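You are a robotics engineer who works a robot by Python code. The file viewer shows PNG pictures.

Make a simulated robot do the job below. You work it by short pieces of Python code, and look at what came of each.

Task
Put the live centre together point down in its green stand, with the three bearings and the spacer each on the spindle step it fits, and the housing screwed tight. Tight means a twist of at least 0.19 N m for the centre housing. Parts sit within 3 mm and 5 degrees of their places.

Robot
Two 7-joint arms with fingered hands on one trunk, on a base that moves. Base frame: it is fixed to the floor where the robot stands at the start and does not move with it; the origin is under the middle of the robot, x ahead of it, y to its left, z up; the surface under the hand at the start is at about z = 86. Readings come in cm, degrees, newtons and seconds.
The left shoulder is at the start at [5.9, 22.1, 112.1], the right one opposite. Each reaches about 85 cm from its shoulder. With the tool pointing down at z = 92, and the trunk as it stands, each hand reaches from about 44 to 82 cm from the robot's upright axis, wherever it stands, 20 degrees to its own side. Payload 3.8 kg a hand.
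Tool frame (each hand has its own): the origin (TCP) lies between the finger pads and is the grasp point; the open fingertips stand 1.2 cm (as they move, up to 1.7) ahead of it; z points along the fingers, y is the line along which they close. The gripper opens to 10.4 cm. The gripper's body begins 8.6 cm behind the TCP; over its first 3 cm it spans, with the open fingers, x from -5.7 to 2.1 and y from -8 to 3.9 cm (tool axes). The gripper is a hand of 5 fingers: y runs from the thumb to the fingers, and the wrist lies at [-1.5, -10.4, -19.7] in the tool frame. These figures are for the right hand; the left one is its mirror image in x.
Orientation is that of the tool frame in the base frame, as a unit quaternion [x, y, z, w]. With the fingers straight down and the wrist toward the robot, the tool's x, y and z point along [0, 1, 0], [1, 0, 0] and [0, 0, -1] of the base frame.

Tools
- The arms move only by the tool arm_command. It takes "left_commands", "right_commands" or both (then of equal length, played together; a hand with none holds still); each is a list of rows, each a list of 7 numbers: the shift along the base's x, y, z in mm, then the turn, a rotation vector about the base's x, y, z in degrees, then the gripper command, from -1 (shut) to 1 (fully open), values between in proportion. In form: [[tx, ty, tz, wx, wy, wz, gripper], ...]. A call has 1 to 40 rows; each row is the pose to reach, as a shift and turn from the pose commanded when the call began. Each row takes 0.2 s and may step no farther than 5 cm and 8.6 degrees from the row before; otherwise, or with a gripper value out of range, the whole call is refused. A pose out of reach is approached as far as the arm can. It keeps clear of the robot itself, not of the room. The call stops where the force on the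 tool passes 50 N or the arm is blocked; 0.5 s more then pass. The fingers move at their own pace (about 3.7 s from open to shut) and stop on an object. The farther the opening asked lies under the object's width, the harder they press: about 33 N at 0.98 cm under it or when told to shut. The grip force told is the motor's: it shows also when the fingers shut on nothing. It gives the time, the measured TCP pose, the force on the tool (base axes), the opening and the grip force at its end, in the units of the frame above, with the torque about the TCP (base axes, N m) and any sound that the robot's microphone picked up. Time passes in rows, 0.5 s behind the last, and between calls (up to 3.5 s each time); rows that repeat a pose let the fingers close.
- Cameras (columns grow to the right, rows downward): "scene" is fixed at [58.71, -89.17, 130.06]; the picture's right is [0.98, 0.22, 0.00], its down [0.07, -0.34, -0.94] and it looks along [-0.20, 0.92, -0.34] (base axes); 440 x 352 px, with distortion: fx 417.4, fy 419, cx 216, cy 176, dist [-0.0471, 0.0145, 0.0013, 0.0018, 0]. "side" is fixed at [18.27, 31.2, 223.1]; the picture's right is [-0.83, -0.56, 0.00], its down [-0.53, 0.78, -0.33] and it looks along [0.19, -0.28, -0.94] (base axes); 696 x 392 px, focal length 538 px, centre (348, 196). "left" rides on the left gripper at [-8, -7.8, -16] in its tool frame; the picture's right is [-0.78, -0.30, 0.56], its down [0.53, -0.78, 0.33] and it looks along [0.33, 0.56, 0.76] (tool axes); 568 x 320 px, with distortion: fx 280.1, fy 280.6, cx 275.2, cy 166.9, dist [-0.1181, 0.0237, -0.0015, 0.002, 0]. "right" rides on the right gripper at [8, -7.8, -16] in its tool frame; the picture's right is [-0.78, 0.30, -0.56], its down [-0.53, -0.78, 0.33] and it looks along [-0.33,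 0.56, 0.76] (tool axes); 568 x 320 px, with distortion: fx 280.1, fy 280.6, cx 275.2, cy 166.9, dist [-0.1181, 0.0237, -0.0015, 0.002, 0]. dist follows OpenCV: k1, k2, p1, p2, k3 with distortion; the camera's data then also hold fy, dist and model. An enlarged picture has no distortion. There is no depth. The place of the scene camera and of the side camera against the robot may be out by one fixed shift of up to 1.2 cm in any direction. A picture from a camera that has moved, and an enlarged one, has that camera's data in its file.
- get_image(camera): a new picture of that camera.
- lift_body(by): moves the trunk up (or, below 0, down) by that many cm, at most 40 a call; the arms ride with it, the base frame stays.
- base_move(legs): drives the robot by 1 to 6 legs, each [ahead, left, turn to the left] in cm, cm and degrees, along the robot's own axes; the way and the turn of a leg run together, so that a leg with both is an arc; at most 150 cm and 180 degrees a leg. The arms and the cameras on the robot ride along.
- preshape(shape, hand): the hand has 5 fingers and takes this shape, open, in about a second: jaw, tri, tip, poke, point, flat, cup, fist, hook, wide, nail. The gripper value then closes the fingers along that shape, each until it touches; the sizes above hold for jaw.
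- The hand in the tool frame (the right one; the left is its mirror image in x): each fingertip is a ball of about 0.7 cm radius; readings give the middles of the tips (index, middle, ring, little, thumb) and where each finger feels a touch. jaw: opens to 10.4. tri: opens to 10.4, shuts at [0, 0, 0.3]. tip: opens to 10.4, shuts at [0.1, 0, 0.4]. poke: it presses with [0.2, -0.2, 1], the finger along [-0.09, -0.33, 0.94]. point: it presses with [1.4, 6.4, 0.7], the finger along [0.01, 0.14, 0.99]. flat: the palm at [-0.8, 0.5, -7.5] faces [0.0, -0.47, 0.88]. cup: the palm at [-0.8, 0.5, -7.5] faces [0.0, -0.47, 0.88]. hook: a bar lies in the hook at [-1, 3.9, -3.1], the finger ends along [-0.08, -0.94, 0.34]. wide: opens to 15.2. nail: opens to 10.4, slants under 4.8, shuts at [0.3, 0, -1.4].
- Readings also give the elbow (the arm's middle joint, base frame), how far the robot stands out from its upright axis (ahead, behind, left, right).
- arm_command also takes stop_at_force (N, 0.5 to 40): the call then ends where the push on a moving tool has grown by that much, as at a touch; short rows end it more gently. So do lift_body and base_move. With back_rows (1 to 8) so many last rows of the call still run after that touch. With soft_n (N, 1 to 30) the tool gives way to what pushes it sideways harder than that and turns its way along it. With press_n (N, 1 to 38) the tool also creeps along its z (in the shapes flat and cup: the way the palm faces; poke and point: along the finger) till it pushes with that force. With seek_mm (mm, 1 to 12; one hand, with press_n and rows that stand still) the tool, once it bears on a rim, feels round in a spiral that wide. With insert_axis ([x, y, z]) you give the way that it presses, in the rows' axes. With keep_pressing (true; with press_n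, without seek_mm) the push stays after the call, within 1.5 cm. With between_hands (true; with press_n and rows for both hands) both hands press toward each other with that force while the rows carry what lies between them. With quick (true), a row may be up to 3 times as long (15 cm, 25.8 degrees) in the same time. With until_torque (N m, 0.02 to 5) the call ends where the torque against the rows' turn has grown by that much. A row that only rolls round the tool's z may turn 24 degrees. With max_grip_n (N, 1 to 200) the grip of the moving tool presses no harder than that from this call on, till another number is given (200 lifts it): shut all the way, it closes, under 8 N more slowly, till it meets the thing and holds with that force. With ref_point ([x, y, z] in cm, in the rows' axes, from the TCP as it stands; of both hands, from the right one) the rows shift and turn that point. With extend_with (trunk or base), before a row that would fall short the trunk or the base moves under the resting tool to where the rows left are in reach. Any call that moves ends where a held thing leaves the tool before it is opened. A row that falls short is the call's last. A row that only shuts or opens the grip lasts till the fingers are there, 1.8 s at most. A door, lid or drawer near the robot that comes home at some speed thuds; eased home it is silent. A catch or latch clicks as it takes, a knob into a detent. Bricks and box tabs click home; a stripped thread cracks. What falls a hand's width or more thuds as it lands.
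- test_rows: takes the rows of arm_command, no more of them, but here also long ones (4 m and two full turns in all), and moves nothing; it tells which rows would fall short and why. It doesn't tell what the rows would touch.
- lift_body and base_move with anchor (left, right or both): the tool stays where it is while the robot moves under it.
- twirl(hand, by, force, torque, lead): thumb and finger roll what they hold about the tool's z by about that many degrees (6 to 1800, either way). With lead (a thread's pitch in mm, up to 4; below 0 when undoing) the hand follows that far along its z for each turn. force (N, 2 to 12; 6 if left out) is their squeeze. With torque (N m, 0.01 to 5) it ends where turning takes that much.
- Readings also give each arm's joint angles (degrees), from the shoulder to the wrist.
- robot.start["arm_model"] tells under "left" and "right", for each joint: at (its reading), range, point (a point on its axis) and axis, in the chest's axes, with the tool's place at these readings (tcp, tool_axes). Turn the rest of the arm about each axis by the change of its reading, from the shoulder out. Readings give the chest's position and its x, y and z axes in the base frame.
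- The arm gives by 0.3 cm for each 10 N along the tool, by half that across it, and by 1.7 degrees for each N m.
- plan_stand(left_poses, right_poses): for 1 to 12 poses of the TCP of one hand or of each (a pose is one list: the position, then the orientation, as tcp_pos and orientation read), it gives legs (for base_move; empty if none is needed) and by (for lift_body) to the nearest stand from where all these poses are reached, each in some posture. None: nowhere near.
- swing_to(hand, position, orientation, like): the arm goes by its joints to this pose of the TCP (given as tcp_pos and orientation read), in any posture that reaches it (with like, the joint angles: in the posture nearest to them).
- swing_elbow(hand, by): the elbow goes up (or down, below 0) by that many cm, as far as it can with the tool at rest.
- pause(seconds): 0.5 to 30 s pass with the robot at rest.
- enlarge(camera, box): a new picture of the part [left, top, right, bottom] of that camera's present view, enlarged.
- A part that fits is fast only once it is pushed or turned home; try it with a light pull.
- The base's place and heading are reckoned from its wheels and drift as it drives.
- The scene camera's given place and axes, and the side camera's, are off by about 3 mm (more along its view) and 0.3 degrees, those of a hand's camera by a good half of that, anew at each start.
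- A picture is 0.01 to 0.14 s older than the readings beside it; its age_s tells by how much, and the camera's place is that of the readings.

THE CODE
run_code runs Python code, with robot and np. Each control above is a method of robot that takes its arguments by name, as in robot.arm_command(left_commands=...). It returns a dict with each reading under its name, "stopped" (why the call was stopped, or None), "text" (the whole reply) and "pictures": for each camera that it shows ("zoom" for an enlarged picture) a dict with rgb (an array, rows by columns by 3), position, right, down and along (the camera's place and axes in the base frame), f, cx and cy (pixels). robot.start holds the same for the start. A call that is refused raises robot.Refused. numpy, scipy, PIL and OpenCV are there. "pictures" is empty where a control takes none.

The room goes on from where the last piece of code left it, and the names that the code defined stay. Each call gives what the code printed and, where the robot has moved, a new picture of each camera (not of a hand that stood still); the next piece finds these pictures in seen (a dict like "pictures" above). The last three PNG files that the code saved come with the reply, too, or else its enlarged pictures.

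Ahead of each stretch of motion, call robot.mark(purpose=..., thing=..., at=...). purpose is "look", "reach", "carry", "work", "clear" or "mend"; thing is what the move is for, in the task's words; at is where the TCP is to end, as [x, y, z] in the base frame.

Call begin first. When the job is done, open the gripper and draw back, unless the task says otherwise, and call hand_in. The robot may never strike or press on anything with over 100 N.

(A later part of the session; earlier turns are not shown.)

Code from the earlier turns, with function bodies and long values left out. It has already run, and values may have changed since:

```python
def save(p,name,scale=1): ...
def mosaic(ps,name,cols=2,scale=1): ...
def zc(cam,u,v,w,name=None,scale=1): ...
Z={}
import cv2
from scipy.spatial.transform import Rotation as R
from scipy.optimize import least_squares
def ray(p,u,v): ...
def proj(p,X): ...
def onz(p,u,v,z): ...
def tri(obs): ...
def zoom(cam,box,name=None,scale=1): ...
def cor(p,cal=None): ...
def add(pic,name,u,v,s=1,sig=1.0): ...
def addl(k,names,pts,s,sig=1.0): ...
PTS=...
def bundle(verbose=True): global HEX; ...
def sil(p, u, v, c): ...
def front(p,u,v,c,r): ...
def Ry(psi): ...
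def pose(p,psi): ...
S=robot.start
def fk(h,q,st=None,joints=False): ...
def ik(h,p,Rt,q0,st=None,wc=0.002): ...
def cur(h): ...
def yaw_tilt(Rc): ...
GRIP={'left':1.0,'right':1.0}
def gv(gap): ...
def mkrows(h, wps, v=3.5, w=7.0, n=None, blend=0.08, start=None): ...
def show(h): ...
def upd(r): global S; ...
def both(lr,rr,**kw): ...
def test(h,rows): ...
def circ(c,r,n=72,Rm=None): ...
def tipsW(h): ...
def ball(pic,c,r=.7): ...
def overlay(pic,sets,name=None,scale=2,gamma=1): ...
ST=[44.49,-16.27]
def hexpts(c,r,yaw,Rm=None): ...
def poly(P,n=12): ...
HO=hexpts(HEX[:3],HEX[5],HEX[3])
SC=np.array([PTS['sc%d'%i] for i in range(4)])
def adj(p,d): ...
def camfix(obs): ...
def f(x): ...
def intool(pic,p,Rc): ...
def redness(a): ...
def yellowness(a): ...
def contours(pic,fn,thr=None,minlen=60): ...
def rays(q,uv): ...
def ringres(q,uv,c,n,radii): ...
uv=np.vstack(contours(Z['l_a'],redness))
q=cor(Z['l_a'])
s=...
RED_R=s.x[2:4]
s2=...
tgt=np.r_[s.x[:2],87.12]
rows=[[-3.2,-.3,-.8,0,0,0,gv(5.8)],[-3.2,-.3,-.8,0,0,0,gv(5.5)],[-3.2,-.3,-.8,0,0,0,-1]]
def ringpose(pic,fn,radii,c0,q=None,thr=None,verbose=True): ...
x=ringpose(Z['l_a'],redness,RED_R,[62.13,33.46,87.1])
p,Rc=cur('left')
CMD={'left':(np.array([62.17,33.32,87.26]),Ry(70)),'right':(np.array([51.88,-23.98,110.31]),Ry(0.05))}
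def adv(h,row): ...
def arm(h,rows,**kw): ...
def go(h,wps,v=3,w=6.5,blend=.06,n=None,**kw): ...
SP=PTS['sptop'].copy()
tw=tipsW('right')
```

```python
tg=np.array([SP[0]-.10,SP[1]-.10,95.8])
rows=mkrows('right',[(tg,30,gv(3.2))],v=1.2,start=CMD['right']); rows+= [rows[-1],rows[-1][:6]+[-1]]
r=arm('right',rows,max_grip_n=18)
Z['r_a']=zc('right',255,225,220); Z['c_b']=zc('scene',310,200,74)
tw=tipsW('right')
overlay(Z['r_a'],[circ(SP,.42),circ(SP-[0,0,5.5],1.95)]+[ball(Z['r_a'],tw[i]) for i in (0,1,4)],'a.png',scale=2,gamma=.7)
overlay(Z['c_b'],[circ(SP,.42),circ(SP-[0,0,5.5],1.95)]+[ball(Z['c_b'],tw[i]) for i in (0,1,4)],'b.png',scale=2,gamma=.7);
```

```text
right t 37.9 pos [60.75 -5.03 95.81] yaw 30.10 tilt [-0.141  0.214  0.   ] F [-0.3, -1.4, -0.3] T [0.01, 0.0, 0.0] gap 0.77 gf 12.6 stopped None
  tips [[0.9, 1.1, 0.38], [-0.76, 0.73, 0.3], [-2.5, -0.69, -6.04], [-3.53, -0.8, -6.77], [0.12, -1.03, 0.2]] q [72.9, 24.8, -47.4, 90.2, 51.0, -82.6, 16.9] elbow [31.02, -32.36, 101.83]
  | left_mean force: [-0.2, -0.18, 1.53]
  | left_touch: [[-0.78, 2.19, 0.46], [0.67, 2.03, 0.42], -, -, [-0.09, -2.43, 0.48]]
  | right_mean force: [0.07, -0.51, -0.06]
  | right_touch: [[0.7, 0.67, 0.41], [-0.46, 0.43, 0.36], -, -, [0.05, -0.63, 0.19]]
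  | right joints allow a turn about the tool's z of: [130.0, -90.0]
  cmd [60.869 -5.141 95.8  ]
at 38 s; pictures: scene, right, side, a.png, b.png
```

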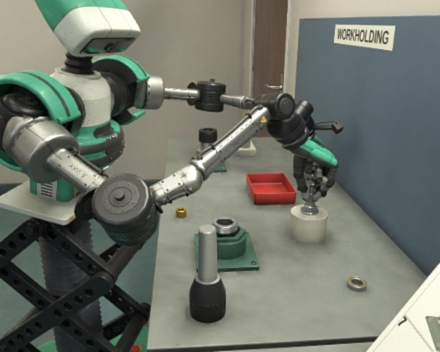

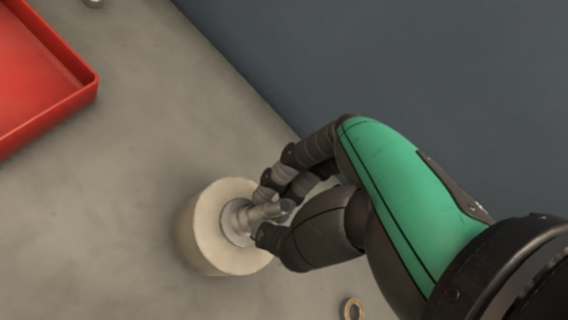

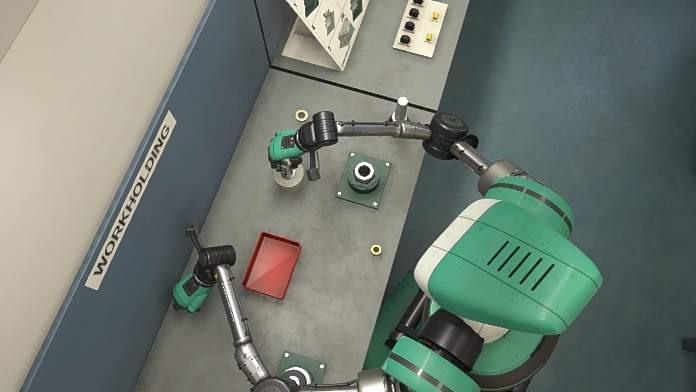

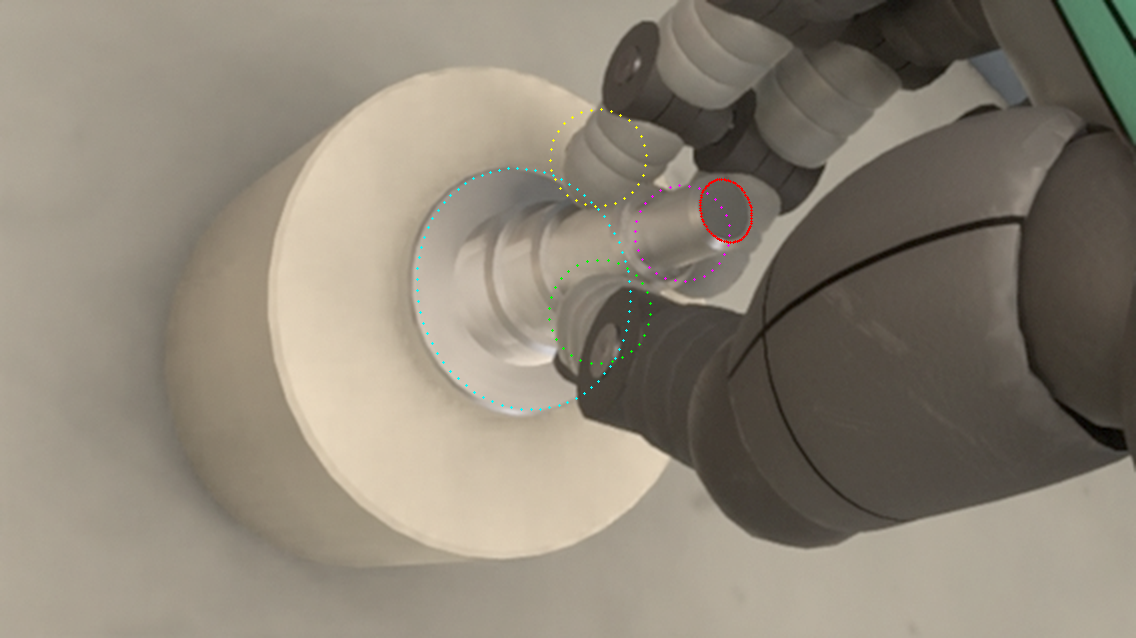

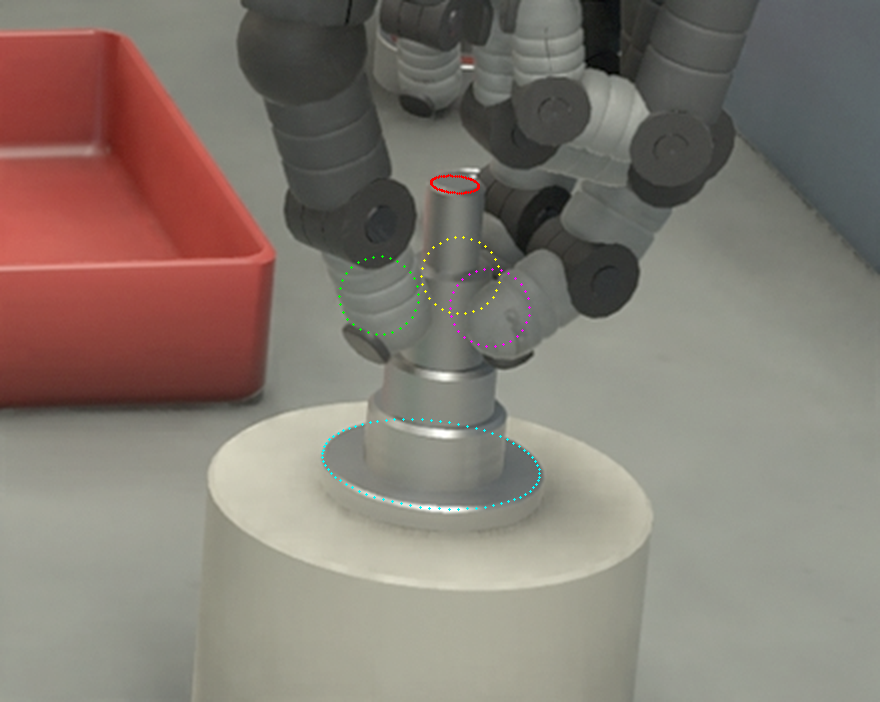

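```python
robot.mark(purpose='carry',thing='spindle, point down through the cap',at=[44.4,-16.3,97.2])
r=go('right',[(tg+[0,0,8.0],30,None)],v=1.1)
Z['r_a']=zc('right',255,225,220); Z['c_b']=zc('scene',310,190,110)
overlay(Z['r_a'],[circ(SP+[0,0,8],.42),circ(SP+[0,0,2.5],1.95)],'a.png',scale=2,gamma=.7)
overlay(Z['c_b'],[circ(SP+[0,0,8],.42),circ(SP+[0,0,2.5],1.95),np.linspace(SP+[0,0,8],SP-[0,0,6],29),circ(SP-[0,0,6.05],3.95)],'b.png',scale=2,gamma=.7);
```

```text
right t 40.6 pos [ 60.75  -5.19 103.8 ] yaw 30.10 tilt [-0.241  0.271  0.   ] F [-0.3, -0.1, -4.4] T [0.03, 0.02, 0.01] gap 0.31 gf 17.7 stopped None
  tips [[1.36, 0.89, 0.38], [-1.02, 0.35, 0.25], [-2.53, -0.41, -6.56], [-3.71, -0.55, -6.93], [-0.43, -0.47, 0.13]] q [82.2, 22.3, -45.3, 86.8, 55.3, -90.1, 16.8] elbow [32.82, -31.03, 105.64]
  | left_touch: [[-0.87, 2.24, 0.61], [0.68, 2.09, 0.24], -, -, [-0.08, -2.39, 0.3]]
  | right_touch: [[0.96, 0.78, 0.36], [-0.48, 0.39, 0.13], -, -, [-0.2, -0.08, 0.01]]
  | right joints allow a turn about the tool's z of: [120.0, -80.0]
  cmd [ 60.869  -5.141 103.8  ]
at 41 s; pictures: scene, right, side, a.png, b.png
```

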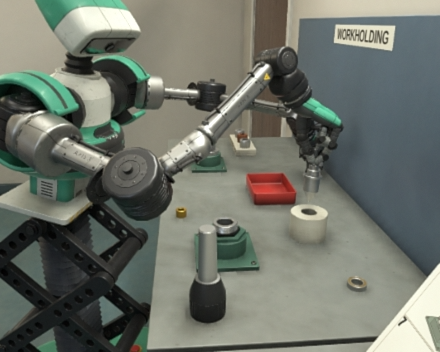

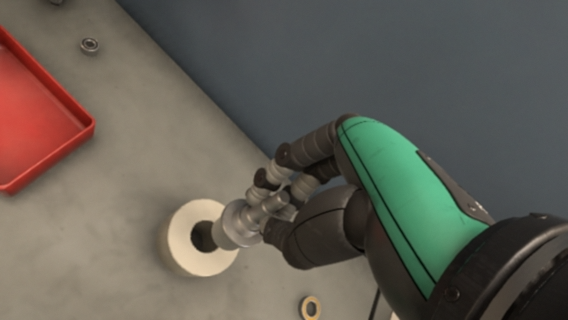

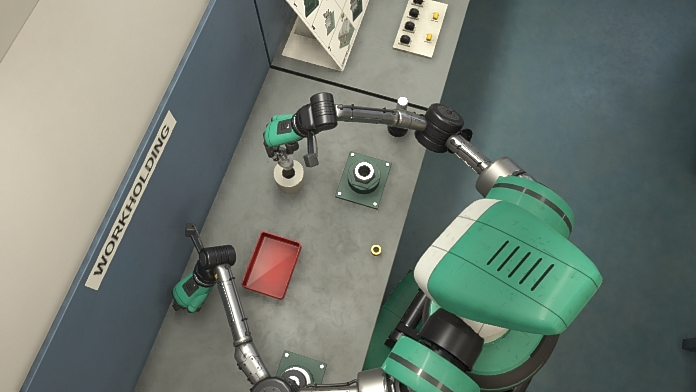

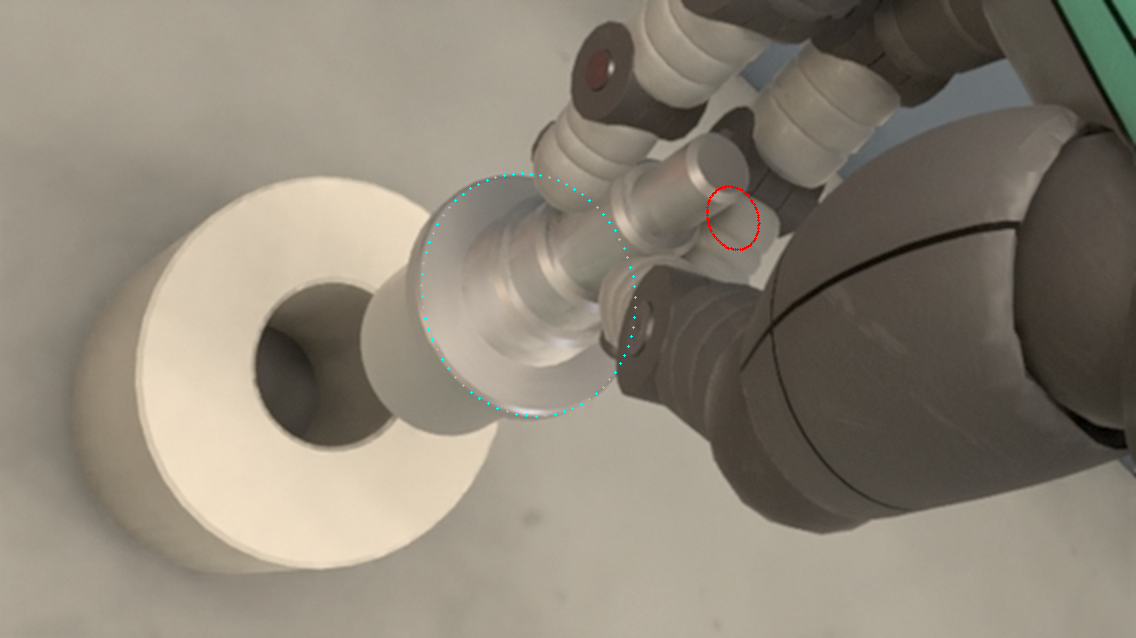

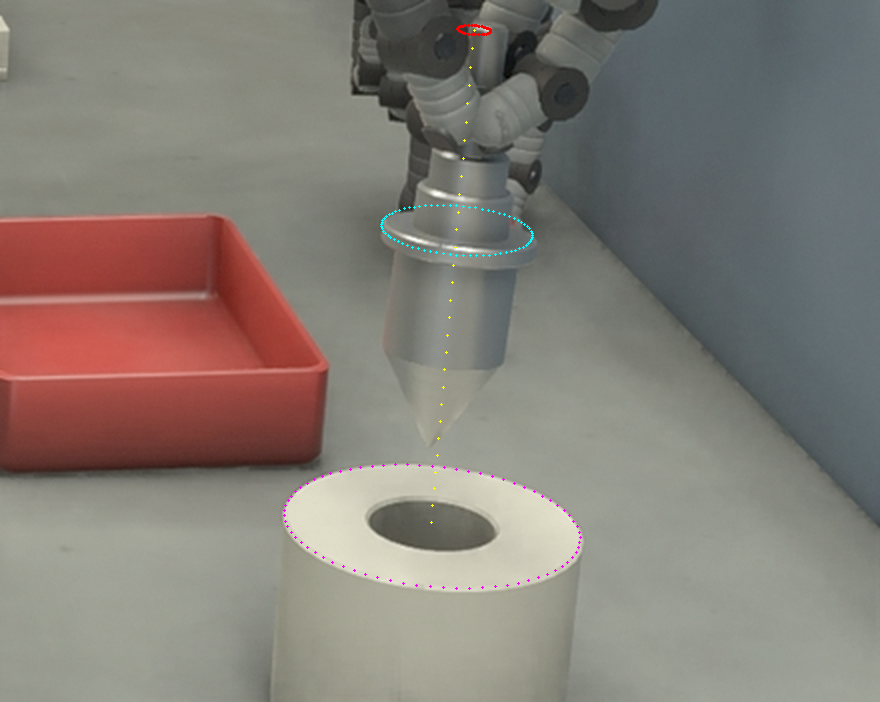

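```python
qa=cor(Z['r_a']); qb=cor(Z['c_b']); fa=proj(qa,SP+[0,0,2.5])[0]-1
def f(x):
    n=R.from_rotvec(np.radians([x[3],x[4],0])).apply([0,0,1]); F=x[:3]
    return np.r_[proj(qa,F)[0]-fa,proj(qa,F+5.5*n)[0]-[721/2,165/2],proj(qb,F)[0]-[459/2,229/2],proj(qb,F-x[5]*n)[0]-[430/2,447/2],(proj(qb,F+5.5*n)[0]-[487/2,32/2])*.5]
s=least_squares(f,np.r_[SP+[0,0,2.5],0,0,6]); print(s.x,s.fun); SPF=s.x
Z['r_b']=zc('right',255,225,220); 
overlay(Z['r_b'],[circ(SP+[0,0,8],.42),circ(SP+[0,0,2.5],1.95)],'a.png',scale=2,gamma=.7);
```

```text
[ 61.008  -4.997 100.192  -6.393   2.963   6.013] [ 0.776 -0.662 -0.337  0.291 -0.153  0.969 -0.657 -0.091  0.016 -1.286]
at 41 s; pictures: a.png
```

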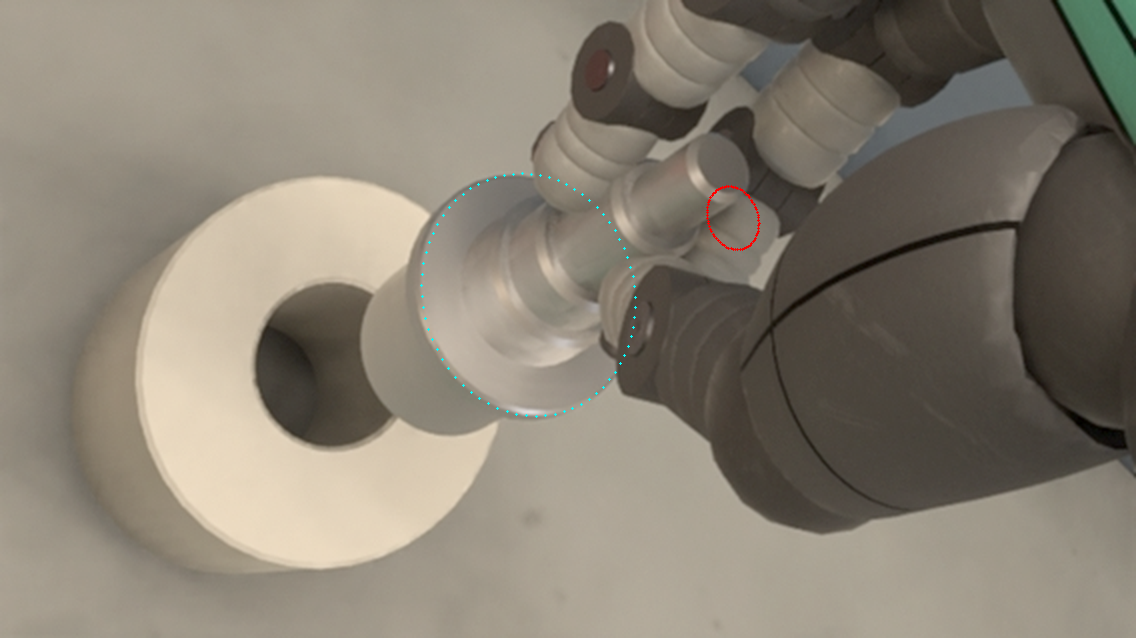

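```python
p,Rc=cur('right'); dR=R.from_rotvec(np.radians([-SPF[3],-SPF[4],0]))
off=dR.apply(p-SPF[:3])+(CMD['right'][0]-p)*.5; Rn=dR*CMD['right'][1]
t1=np.array(ST+[100.3])+off; t2=np.array(ST+[98.5])+off; print(t1)
r=go('right',[(t1,Rn,None),(t2,Rn,None)],v=1.6,blend=.06)
Z['r_a']=zc('right',250,225,280); Z['c_b']=zc('scene',228,205,110); Z['s_a']=zc('side',365,172,116)
F=np.array(ST+[98.5])
overlay(Z['r_a'],[circ(F+[0,0,5.5],.42),circ(F,1.95),SC,poly(HO),circ(ST+[93],2.4)],'a.png',scale=2.5,gamma=.7)
overlay(Z['c_b'],[circ(F+[0,0,5.5],.42),circ(F,1.95),np.linspace(F+[0,0,5.5],F-[0,0,6],24),circ(F-[0,0,3.3],1.6)],'b.png',scale=2.5,gamma=.7)
overlay(Z['s_a'],[circ(F+[0,0,5.5],.42),circ(F,1.95),circ(F-[0,0,3.3],1.6)],'c.png',scale=2,gamma=.7);
```

```text
[ 44.106 -16.838 103.846]
right t 44.9 pos [ 43.95 -16.81 102.02] yaw 29.53 tilt [ 6.234 -2.97   0.196] F [-0.6, 0.4, -3.0] T [0.0, -0.01, -0.03] gap 0.2 gf 18.1 stopped None
  tips [[1.06, 1.32, 0.46], [-0.93, 0.07, 0.11], [-2.53, -0.41, -6.56], [-3.71, -0.55, -6.93], [-0.3, -0.57, 0.06]] q [49.8, 59.3, -17.7, 133.3, 73.4, -84.6, 25.8] elbow [18.03, -46.79, 102.0]
  | left_touch: [[-0.89, 2.24, 0.6], [0.66, 2.1, 0.35], -, -, [-0.06, -2.53, 0.38]]
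  | right_touch: [[0.84, 1.1, 0.46], -, -, -, [-0.29, -0.1, 0.19]]
  | right joints allow a turn about the tool's z of: [140.0, -200.0]
  cmd [ 44.106 -16.838 102.046]
at 45 s; pictures: scene, right, side, a.png, b.png, c.png
```

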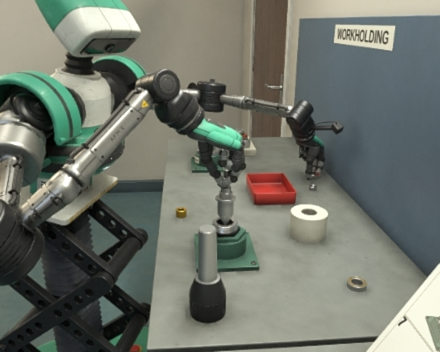

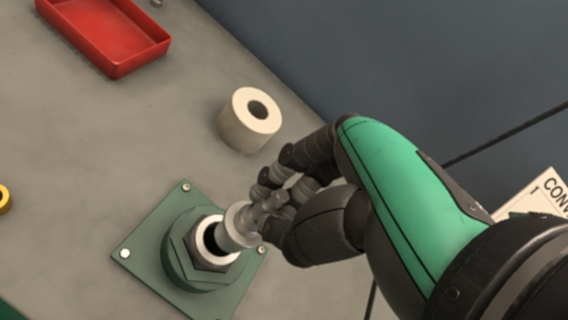

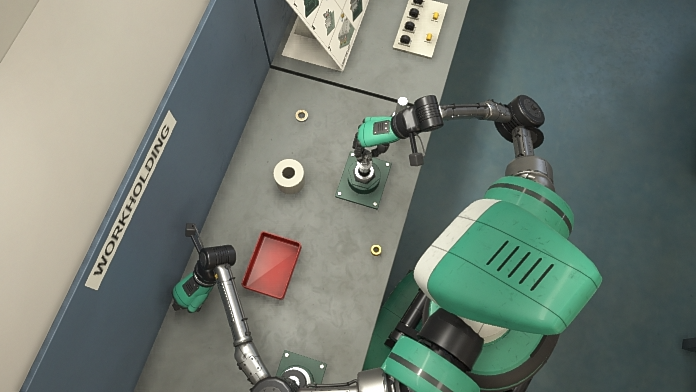

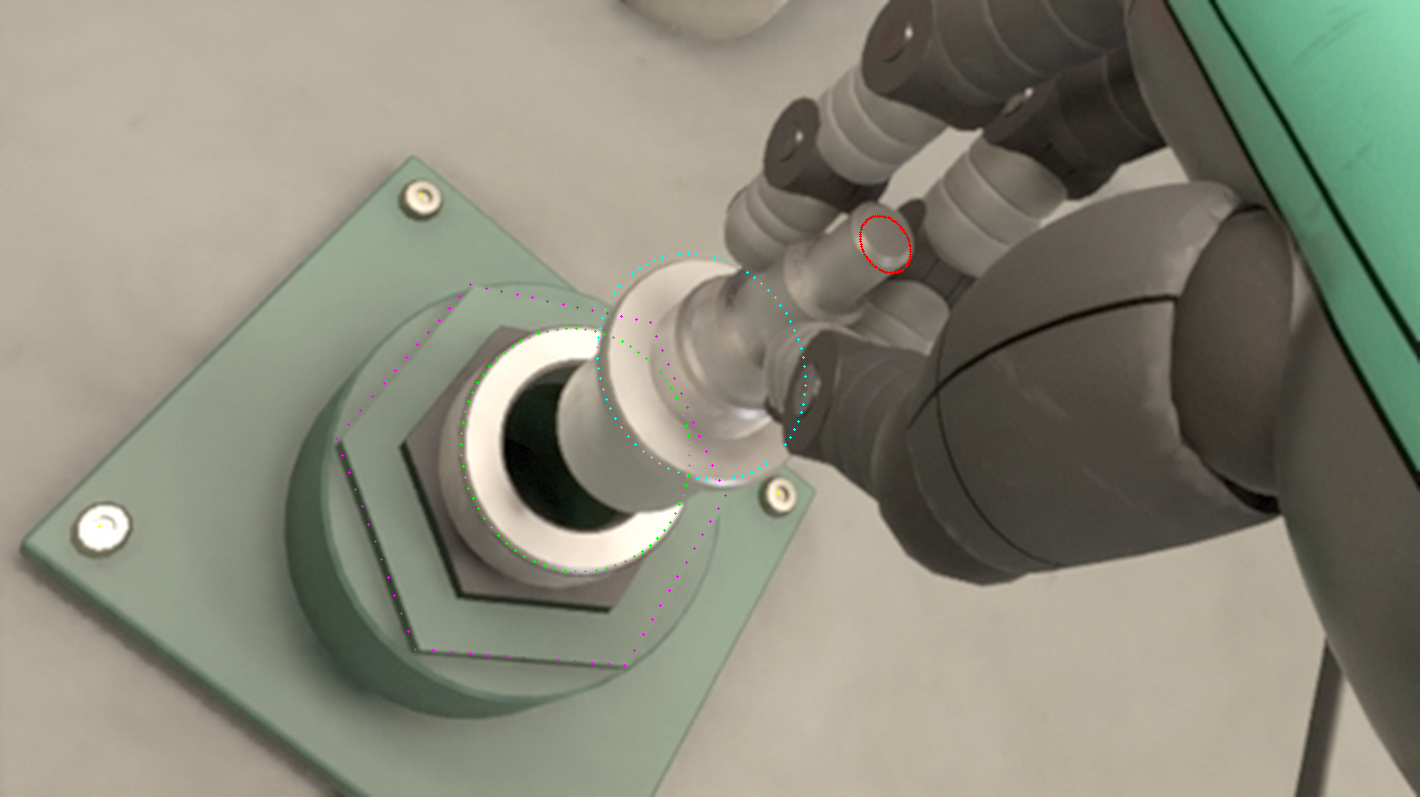

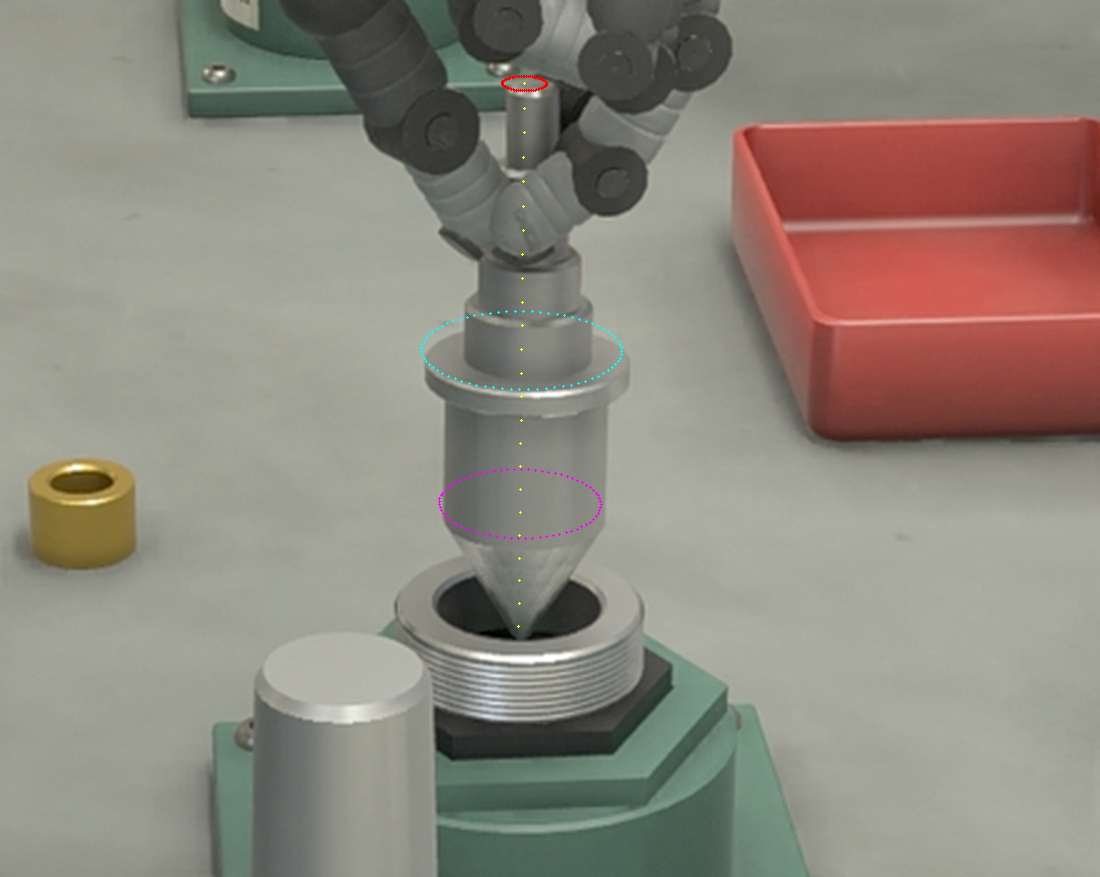

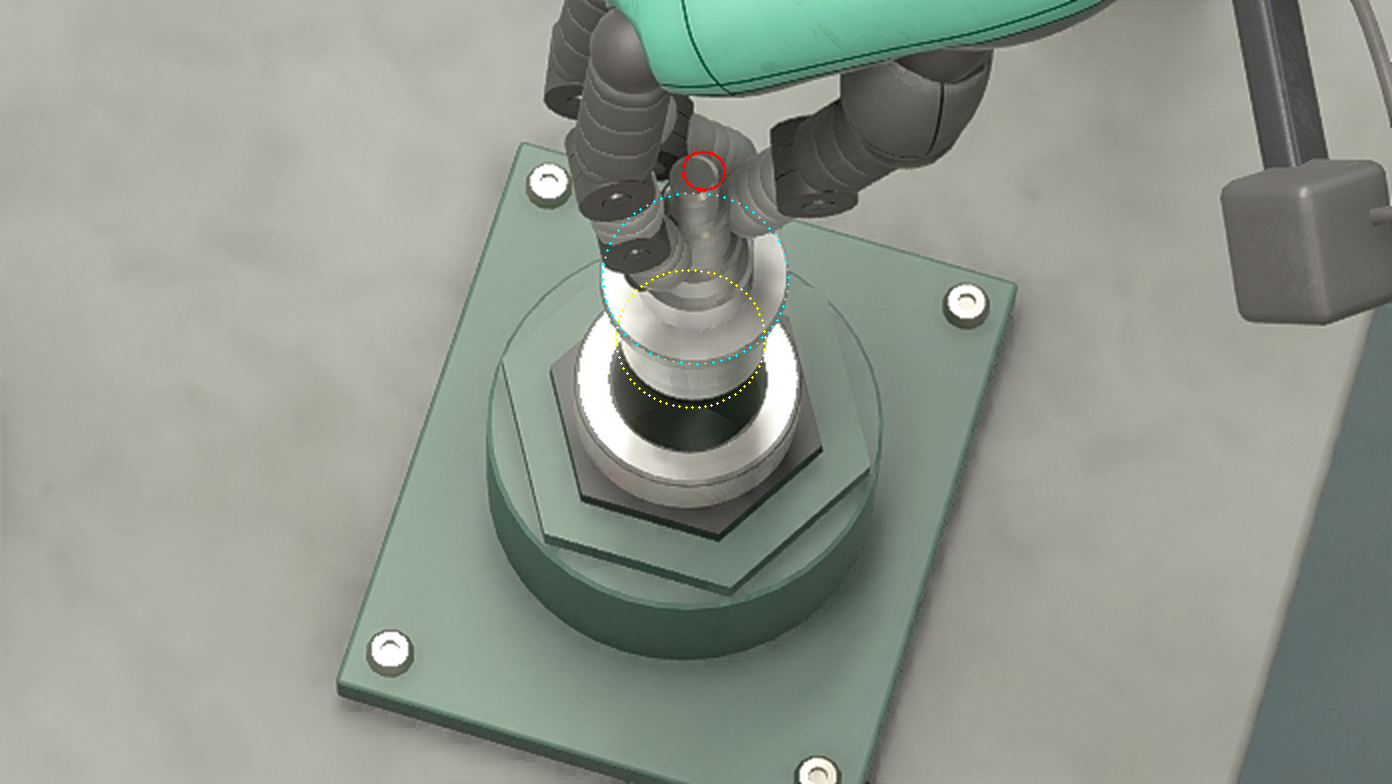

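```python
rows=[[-1.2,-.6,-z,1.7,0,0,-1] for z in (2,6,10,14,18,22,26,30,34,38,42,45,47.5,49,50.5,51.5)]
r=arm('right',rows,stop_at_force=8)
Z['r_a']=zc('right',250,225,280); Z['c_b']=zc('scene',228,215,74); Z['s_a']=zc('side',365,172,116)
F=np.array(ST+[93.5])
overlay(Z['r_a'],[circ(F+[0,0,5.5],.42),circ(F,1.95),SC,poly(HO)],'a.png',scale=2,gamma=.7)
overlay(Z['c_b'],[circ(F+[0,0,5.5],.42),circ(F,1.95)],'b.png',scale=2,gamma=.7);
```

```text
right t 48.4 pos [ 43.93 -16.93  97.08] yaw 29.34 tilt [ 8.237 -2.959  0.331] F [1.5, 3.6, 2.3] T [0.06, -0.03, 0.01] gap 0.19 gf 18.1 stopped None
  tips [[1.06, 1.32, 0.46], [-1.05, 0.07, 0.06], [-2.53, -0.41, -6.56], [-3.71, -0.55, -6.93], [-0.3, -0.57, 0.06]] q [35.5, 63.3, -14.0, 135.4, 70.0, -74.2, 23.8] elbow [14.29, -47.91, 101.11]
  | left_touch: [[-0.91, 2.19, 0.56], [0.73, 2.17, 0.33], -, -, [-0.12, -2.47, 0.36]]
  | right_touch: [[0.77, 1.06, 0.54], -, -, -, [-0.39, -0.06, 0.23]]
  | right joints allow a turn about the tool's z of: [130.0, -200.0]
  cmd [ 43.986 -16.898  96.896]
at 48 s; pictures: scene, right, side, a.png, b.png
```

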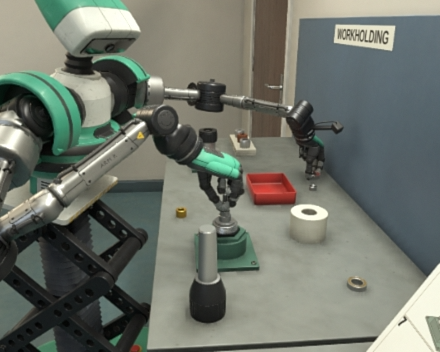

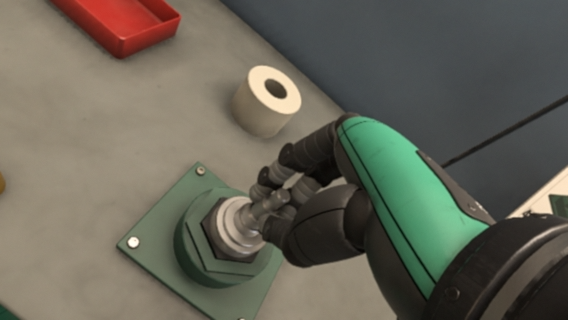

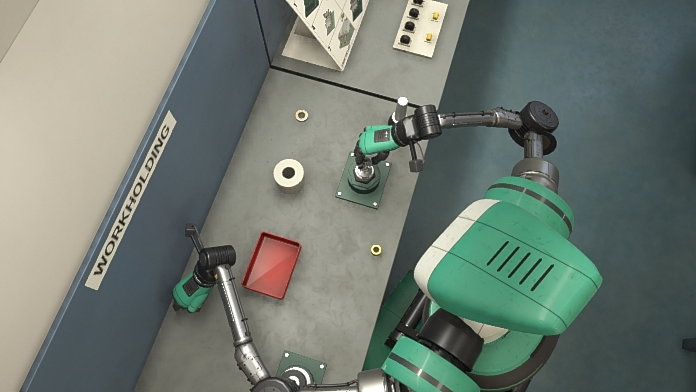

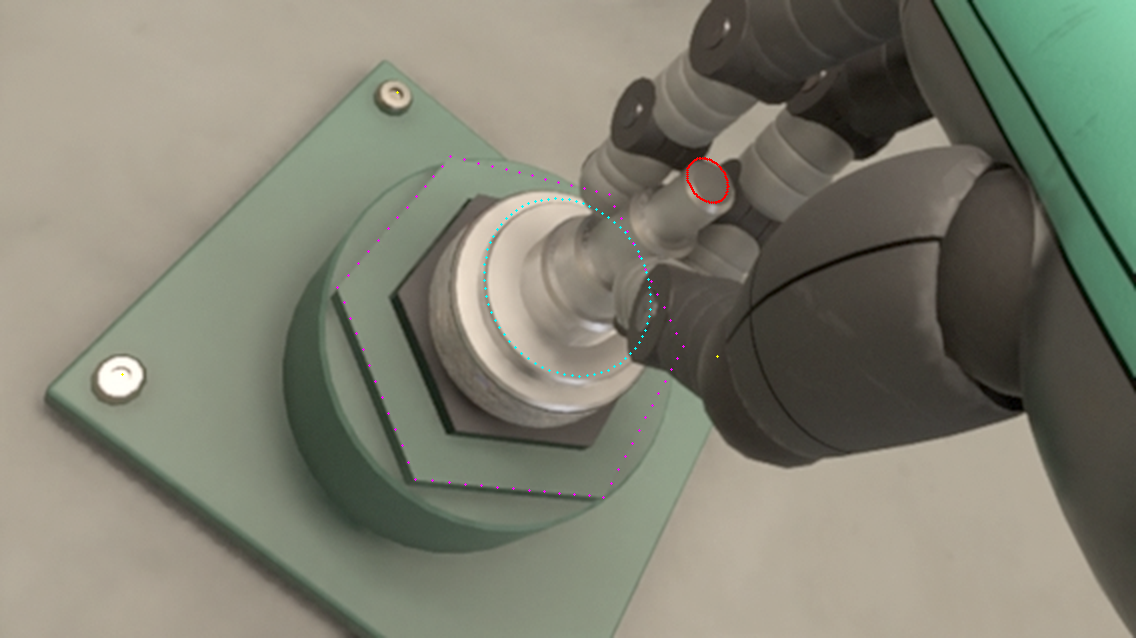

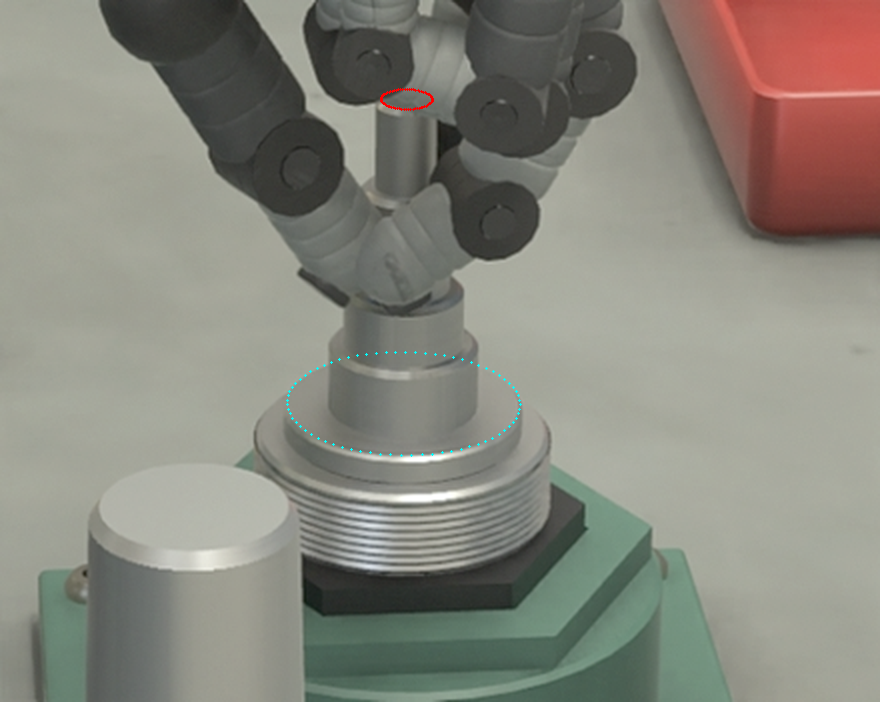

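```python
def jac(h,q):
    t,A=fk(h,q); J=np.zeros((6,7))
    for i in range(7):
        d=np.zeros(7); d[i]=.01; t2,A2=fk(h,q+d); J[:3,i]=(t2-t)/.01; J[3:,i]=np.degrees(R.from_matrix(A2@A.T).as_rotvec())/.01
    return t,A,J
def sim(h,q,poses,sub=2):
    q=np.array(q,float); out=[]
    for p,Rt in poses:
        for k in range(sub):
            t,A,J=jac(h,q); e=np.r_[np.array(p)-t,np.degrees((Rt*R.from_matrix(A).inv()).as_rotvec())]
            q=q+np.linalg.pinv(J)@e
        out.append(q.copy())
    return np.array(out)
def rposes(rows,start): return [(start[0]+np.array(r_[:3])/10,R.from_rotvec(np.radians(r_[3:6]))*start[1]) for r_ in rows]
st=(np.array([51.88,-23.98,110.31]),Ry(0))
print(sim('right',[72.9,40.8,-21.8,111.4,51.5,-115.2,33.6],rposes(mkrows('right',[([60.5,-6,104],28,None),([61,-5,99.6],30,None)],start=st),st))[-1])
st=(np.array([60.8,-5.1,103.8]),Ry(30))
print(sim('right',[82.2,22.3,-45.3,86.8,55.3,-90.1,16.8],rposes(mkrows('right',[(t1,Rn,None),(t2,Rn,None)],start=st,v=1.6),st))[-1])
HT=PTS['hous'].copy(); TAN=PTS['tan'].copy()
def segd(a,b,p):
    t=np.clip((p-a)@(b-a)/((b-a)@(b-a)),0,1); return np.linalg.norm(a+t*(b-a)-p)
def clear(h,q,P):
    J=fk(h,q,joints=True)[2]; return min(min(segd(J[3],J[4],P-[0,0,z]),segd(J[4],J[5],P-[0,0,z])) for z in (0,3,6)),J[3]
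for y in (-20,0,20,40,60):
    rows=mkrows('right',[([44.3,-16.9,103],30,None),([62,-20,101],y,None),([TAN[0],TAN[1],93],y,None),([TAN[0],TAN[1],87.1],y,None)],start=CMD['right'])
    Q=sim('right',S['right_joint angles'],rposes(rows,CMD['right']))
    print(y,Q[-1],clear('right',Q[-1],HT),min(clear('right',q,HT)[0] for q in Q),fk('right',Q[-1],joints=True)[2][4:6])
```

```text
[ 73.199  19.409 -39.552  88.744  47.398 -90.046  13.742]
[ 48.96   58.901 -16.477 133.007  73.706 -85.021  24.895]
-20 [ 71.072  28.765 -49.832  70.93   29.616 -78.556  48.816] (np.float64(5.848709434271144), array([ 30.232, -34.102, 100.845])) 5.848709434271144 [[ 40.678 -31.102 101.704]
 [ 59.612 -20.488 106.83 ]]
0 [ 68.658  31.413 -45.241  71.289  39.887 -70.669  25.548] (np.float64(4.15254448114178), array([ 29.258, -35.459, 100.326])) 4.15254448114178 [[ 39.886 -33.227 101.302]
 [ 59.495 -24.152 106.83 ]]
20 [ 68.602  31.176 -41.032  66.001  53.229 -67.403  -1.873] (np.float64(2.650410436350364), array([ 29.301, -35.487, 100.445])) 2.650410436350364 [[ 40.116 -34.388 101.29 ]
 [ 60.638 -27.637 106.829]]
40 [ 72.106  28.018 -38.359  54.493  66.099 -70.31  -30.984] (np.float64(2.139123955534974), array([ 30.581, -34.128, 101.671])) 2.139123955534974 [[ 41.476 -34.385 101.997]
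 [ 62.904 -30.519 106.827]]
60 [ 81.432  20.814 -38.362  32.119  75.026 -77.537 -61.351] (np.float64(4.189568432269424), array([ 33.166, -30.69 , 105.394])) 4.189568432269424 [[ 43.849 -32.626 104.388]
 [ 66.018 -32.453 106.824]]
at 48 s; pictures: none, as the robot has not moved
```

```python
wps=[([44.3,-16.9,103.2],26,None),([56,-19.5,104],8,None),([68,-22.4,101],0,None)]
rows=mkrows('right',wps,start=CMD['right'],v=2.6,blend=.08)
Q=sim('right',S['right_joint angles'],rposes(rows,CMD['right'])); m=min(clear('right',q,HT)[0] for q in Q); print(m,clear('right',Q[-1],HT)); print(np.array(rows)[:7])
if m>7:
    robot.mark(purpose='clear',thing='spindle',at=[44.3,-16.9,103.2])
    r=arm('right',[[0,0,0,0,0,0,gv(4.8)]])
    robot.mark(purpose='reach',thing='middle (tan) bearing',at=[TAN[0],TAN[1],87.1])
    r=go('right',wps,v=2.6,blend=.08)
    print(clear('right',S['right_joint angles'],HT))
    Z['c_b']=zc('scene',228,215,74); Z['s_a']=zc('side',365,172,116)
    overlay(Z['c_b'],[circ(F+[0,0,5.5],.42),circ(F,1.95)],'a.png',scale=2.5,gamma=.7)
    overlay(Z['s_a'],[circ(F+[0,0,5.5],.42),circ(F,1.95)],'b.png',scale=2,gamma=1);
```

```text
9.81252575337093 (np.float64(9.81252575337093), array([ 30.93 , -35.974, 105.578]))
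[[  0.188  -0.001   3.783  -0.479   0.195  -0.237  -1.   ]
 [  0.753  -0.004  15.132  -1.917   0.779  -0.948  -1.   ]
 [  1.732  -0.017  34.01   -4.308   1.751  -2.136  -1.   ]
 [  5.544  -0.635  55.433  -6.985   2.873  -3.889  -1.   ]
 [ 22.235  -4.263  64.026  -7.854   3.43   -6.863  -1.   ]
 [ 45.551  -9.441  65.939  -7.782   3.693 -10.461  -1.   ]
 [ 69.161 -14.688  67.553  -7.669   3.942 -14.087  -1.   ]]
right t 51.1 pos [ 43.98 -16.91  97.12] yaw 29.35 tilt [ 8.098 -2.743  0.318] F [-0.3, 0.2, 0.1] T [0.04, 0.01, 0.01] gap 4.85 gf 0.1 stopped None
  tips [[0.95, 3.08, 0.38], [-0.95, 3.06, 0.47], [-2.51, -0.75, -5.63], [-3.65, -0.81, -6.23], [0.0, -3.22, 0.31]] q [36.1, 63.0, -14.4, 135.3, 69.9, -74.7, 23.9] elbow [14.7, -47.98, 100.8]
  | left_mean force: [-0.05, 0.25, 1.03]
  | left_touch: [[-0.84, 2.19, 0.59], [0.7, 2.09, 0.33], -, -, [-0.1, -2.53, 0.31]]
  | right_mean force: [-0.29, 0.26, -0.46]
  | right joints allow a turn about the tool's z of: [130.0, -200.0]
  cmd [ 43.986 -16.898  96.896]
right t 54.8 pos [ 67.96 -22.36 100.93] yaw 0.16 tilt [ 0.243  0.243 -0.001] F [-0.2, 0.6, -0.7] T [-0.01, -0.01, 0.03] gap 4.87 gf 0.0 stopped None
  tips [[0.95, 3.08, 0.38], [-0.95, 3.06, 0.47], [-2.44, -0.72, -5.49], [-3.58, -0.8, -6.26], [0.0, -3.22, 0.31]] q [80.0, 31.6, -41.1, 76.1, 44.1, -87.2, 24.7] elbow [30.97, -35.89, 105.44]
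  | left_touch: [[-0.94, 2.22, 0.64], [0.75, 2.09, 0.36], -, -, [-0.14, -2.38, 0.28]]
  | right joints allow a turn about the tool's z of: [90.0, -70.0]
  cmd [ 68.  -22.4 101. ]
(np.float64(9.580117879463325), array([ 31.037, -35.708, 105.307]))
at 55 s; pictures: scene, right, side, a.png, b.png
```

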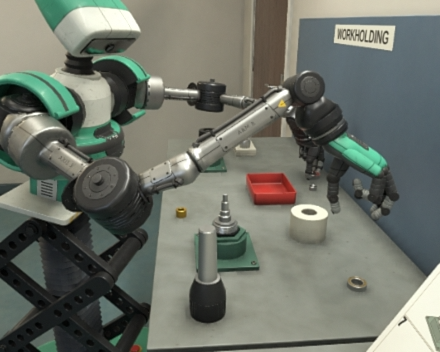

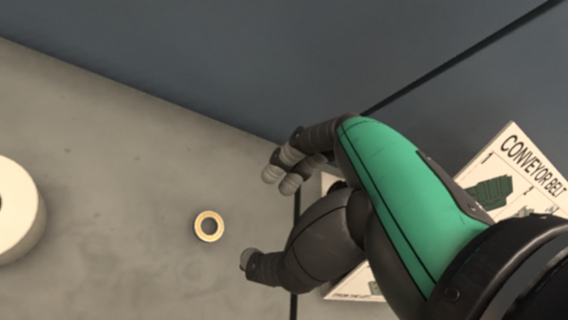

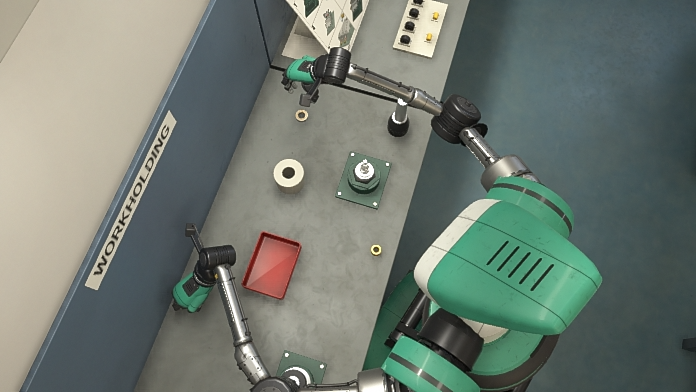

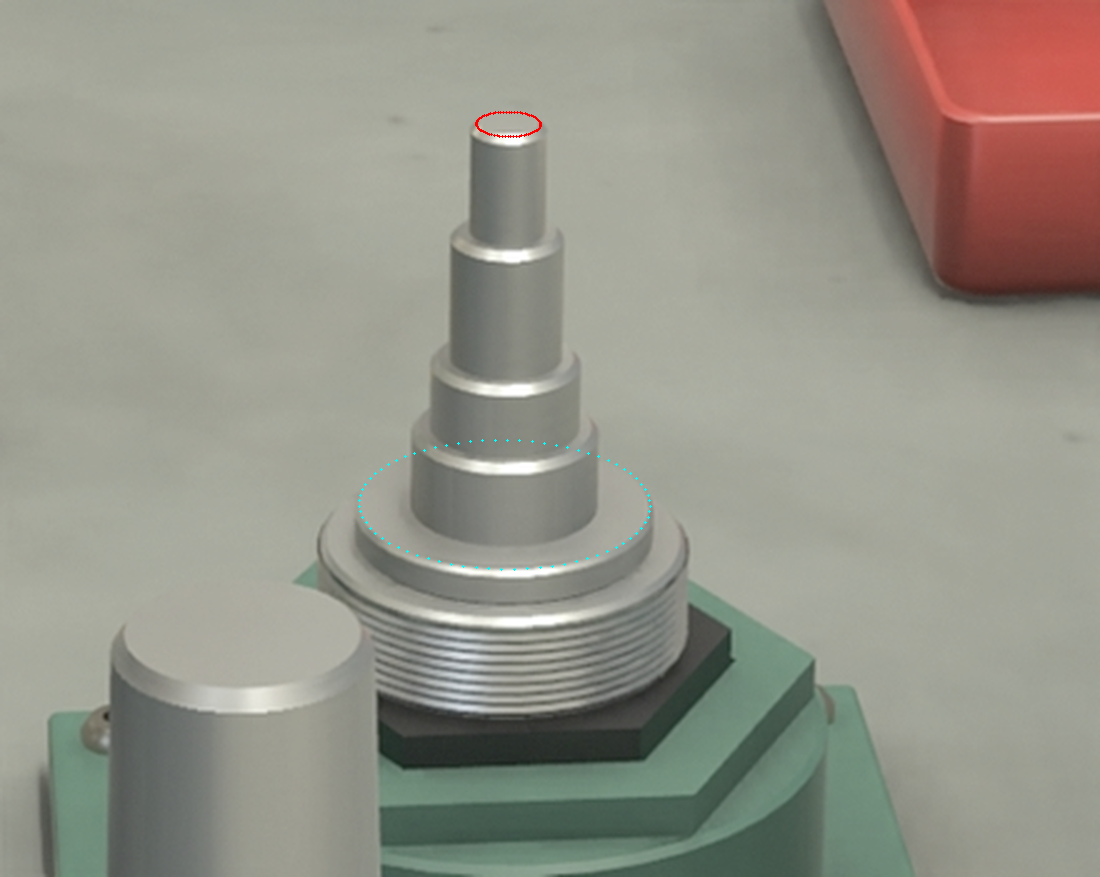

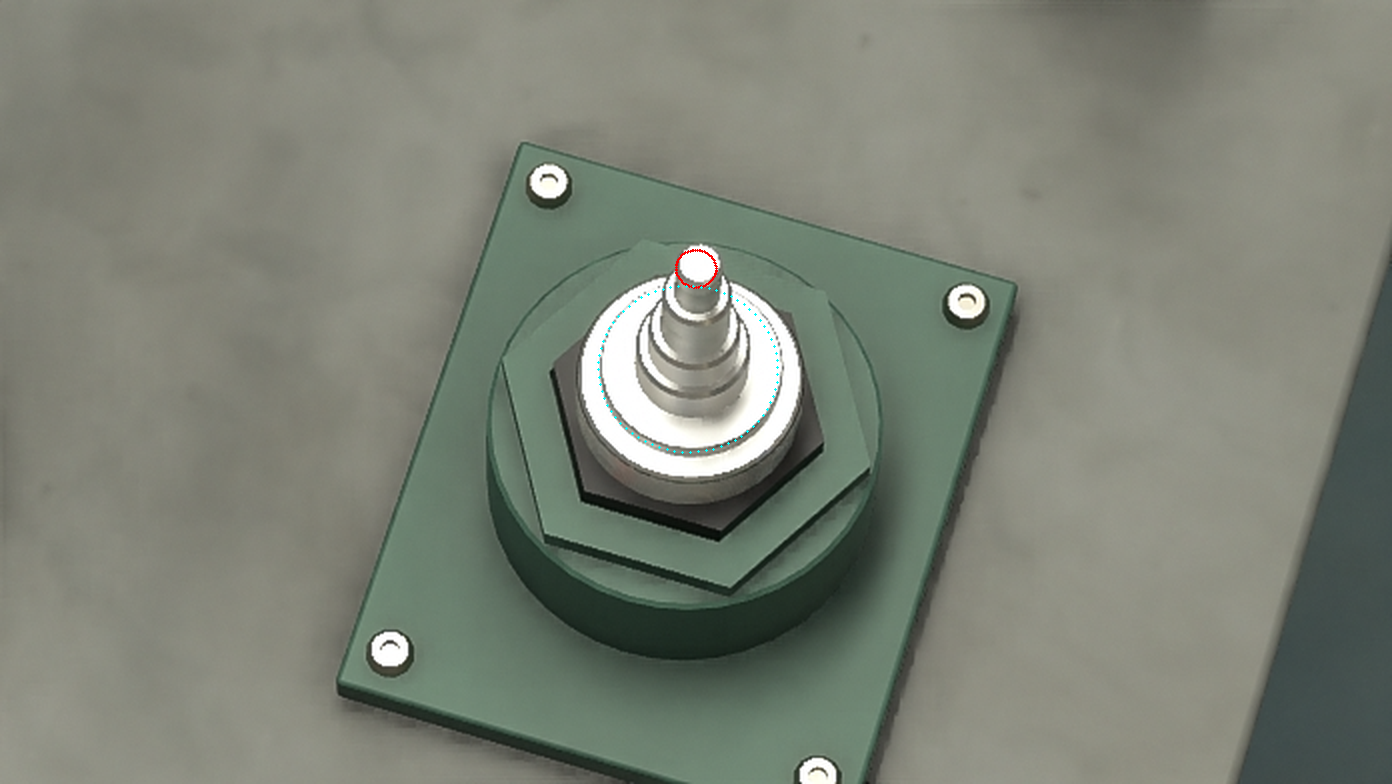

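```python
AX=np.array([44.50,-16.31]); 
def at(z,dx=0,dy=0): return np.array([AX[0]+dx,AX[1]+dy,z])
wps=[([60.5,32.6,93],68,None),([51,13,102],22,None),(at(103.5),-25,None),(at(100.8),-25,None)]
rows=mkrows('left',wps,start=CMD['left'],v=3,w=6,blend=.06)
t=test('left',rows); test('left',mkrows('left',wps+[(at(94.7),-25,None)],start=CMD['left']))
if 'every row' in t['text']:
    robot.mark(purpose='carry',thing='large (red) bearing onto the spindle',at=list(at(94.75)))
    r=arm('left',rows)
    Z['l_a']=zc('left',300,225,220); Z['c_b']=zc('scene',228,205,74)
    p,Rc=cur('left'); x=ringpose(Z['l_a'],redness,RED_R,p-[0,0,.06]); print(Rc.inv().apply(x[:3]-p))
    overlay(Z['l_a'],[circ(x[:3],2.3),circ(at(99.02),.42),poly(HO),SC],'a.png',scale=2,gamma=.7)
    overlay(Z['c_b'],[circ(x[:3],2.3),circ(at(99.02),.42)],'b.png',scale=2,gamma=.7);
```

```text
27 every row is in reach
left fingertips at the last pose, as now bent (base frame): [[46.4, -18.0, 100.3], [47.1, -16.6, 100.3], [45.0, -13.7, 107.3], [45.5, -12.6, 107.8], [41.8, -15.0, 100.4]]
26 every row is in reach
left fingertips at the last pose, as now bent (base frame): [[46.4, -18.0, 94.2], [47.1, -16.6, 94.2], [45.0, -13.7, 101.2], [45.5, -12.6, 101.7], [41.8, -15.0, 94.3]]
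left t 60.6 pos [ 44.43 -16.33 100.62] yaw -24.75 tilt [-0.193 -0.124 -0.   ] F [0.4, -0.8, -0.4] T [0.01, 0.02, -0.02] gap 3.78 gf 12.1 stopped None
  tips [[-0.74, 2.54, 0.42], [0.8, 2.55, 0.4], [2.46, -0.52, -6.64], [3.71, -0.46, -7.04], [-0.06, -2.83, 0.33]] q [100.6, 4.9, -77.4, 99.2, 58.3, -88.0, 66.7] elbow [35.35, 21.63, 112.95]
  | left_touch: [[-0.73, 2.06, 0.46], [0.57, 2.11, 0.36], -, -, [-0.02, -2.42, 0.27]]
  | left joints allow a turn about the tool's z of: [130.0, -80.0]
  cmd [ 44.5  -16.31 100.8 ]
ring [ 44.352 -16.177 100.548   0.61   -0.179] inl 0.9484978540772532 466
[ 0.107 -0.135  0.071]
at 61 s; pictures: scene, left, side, a.png, b.png
```

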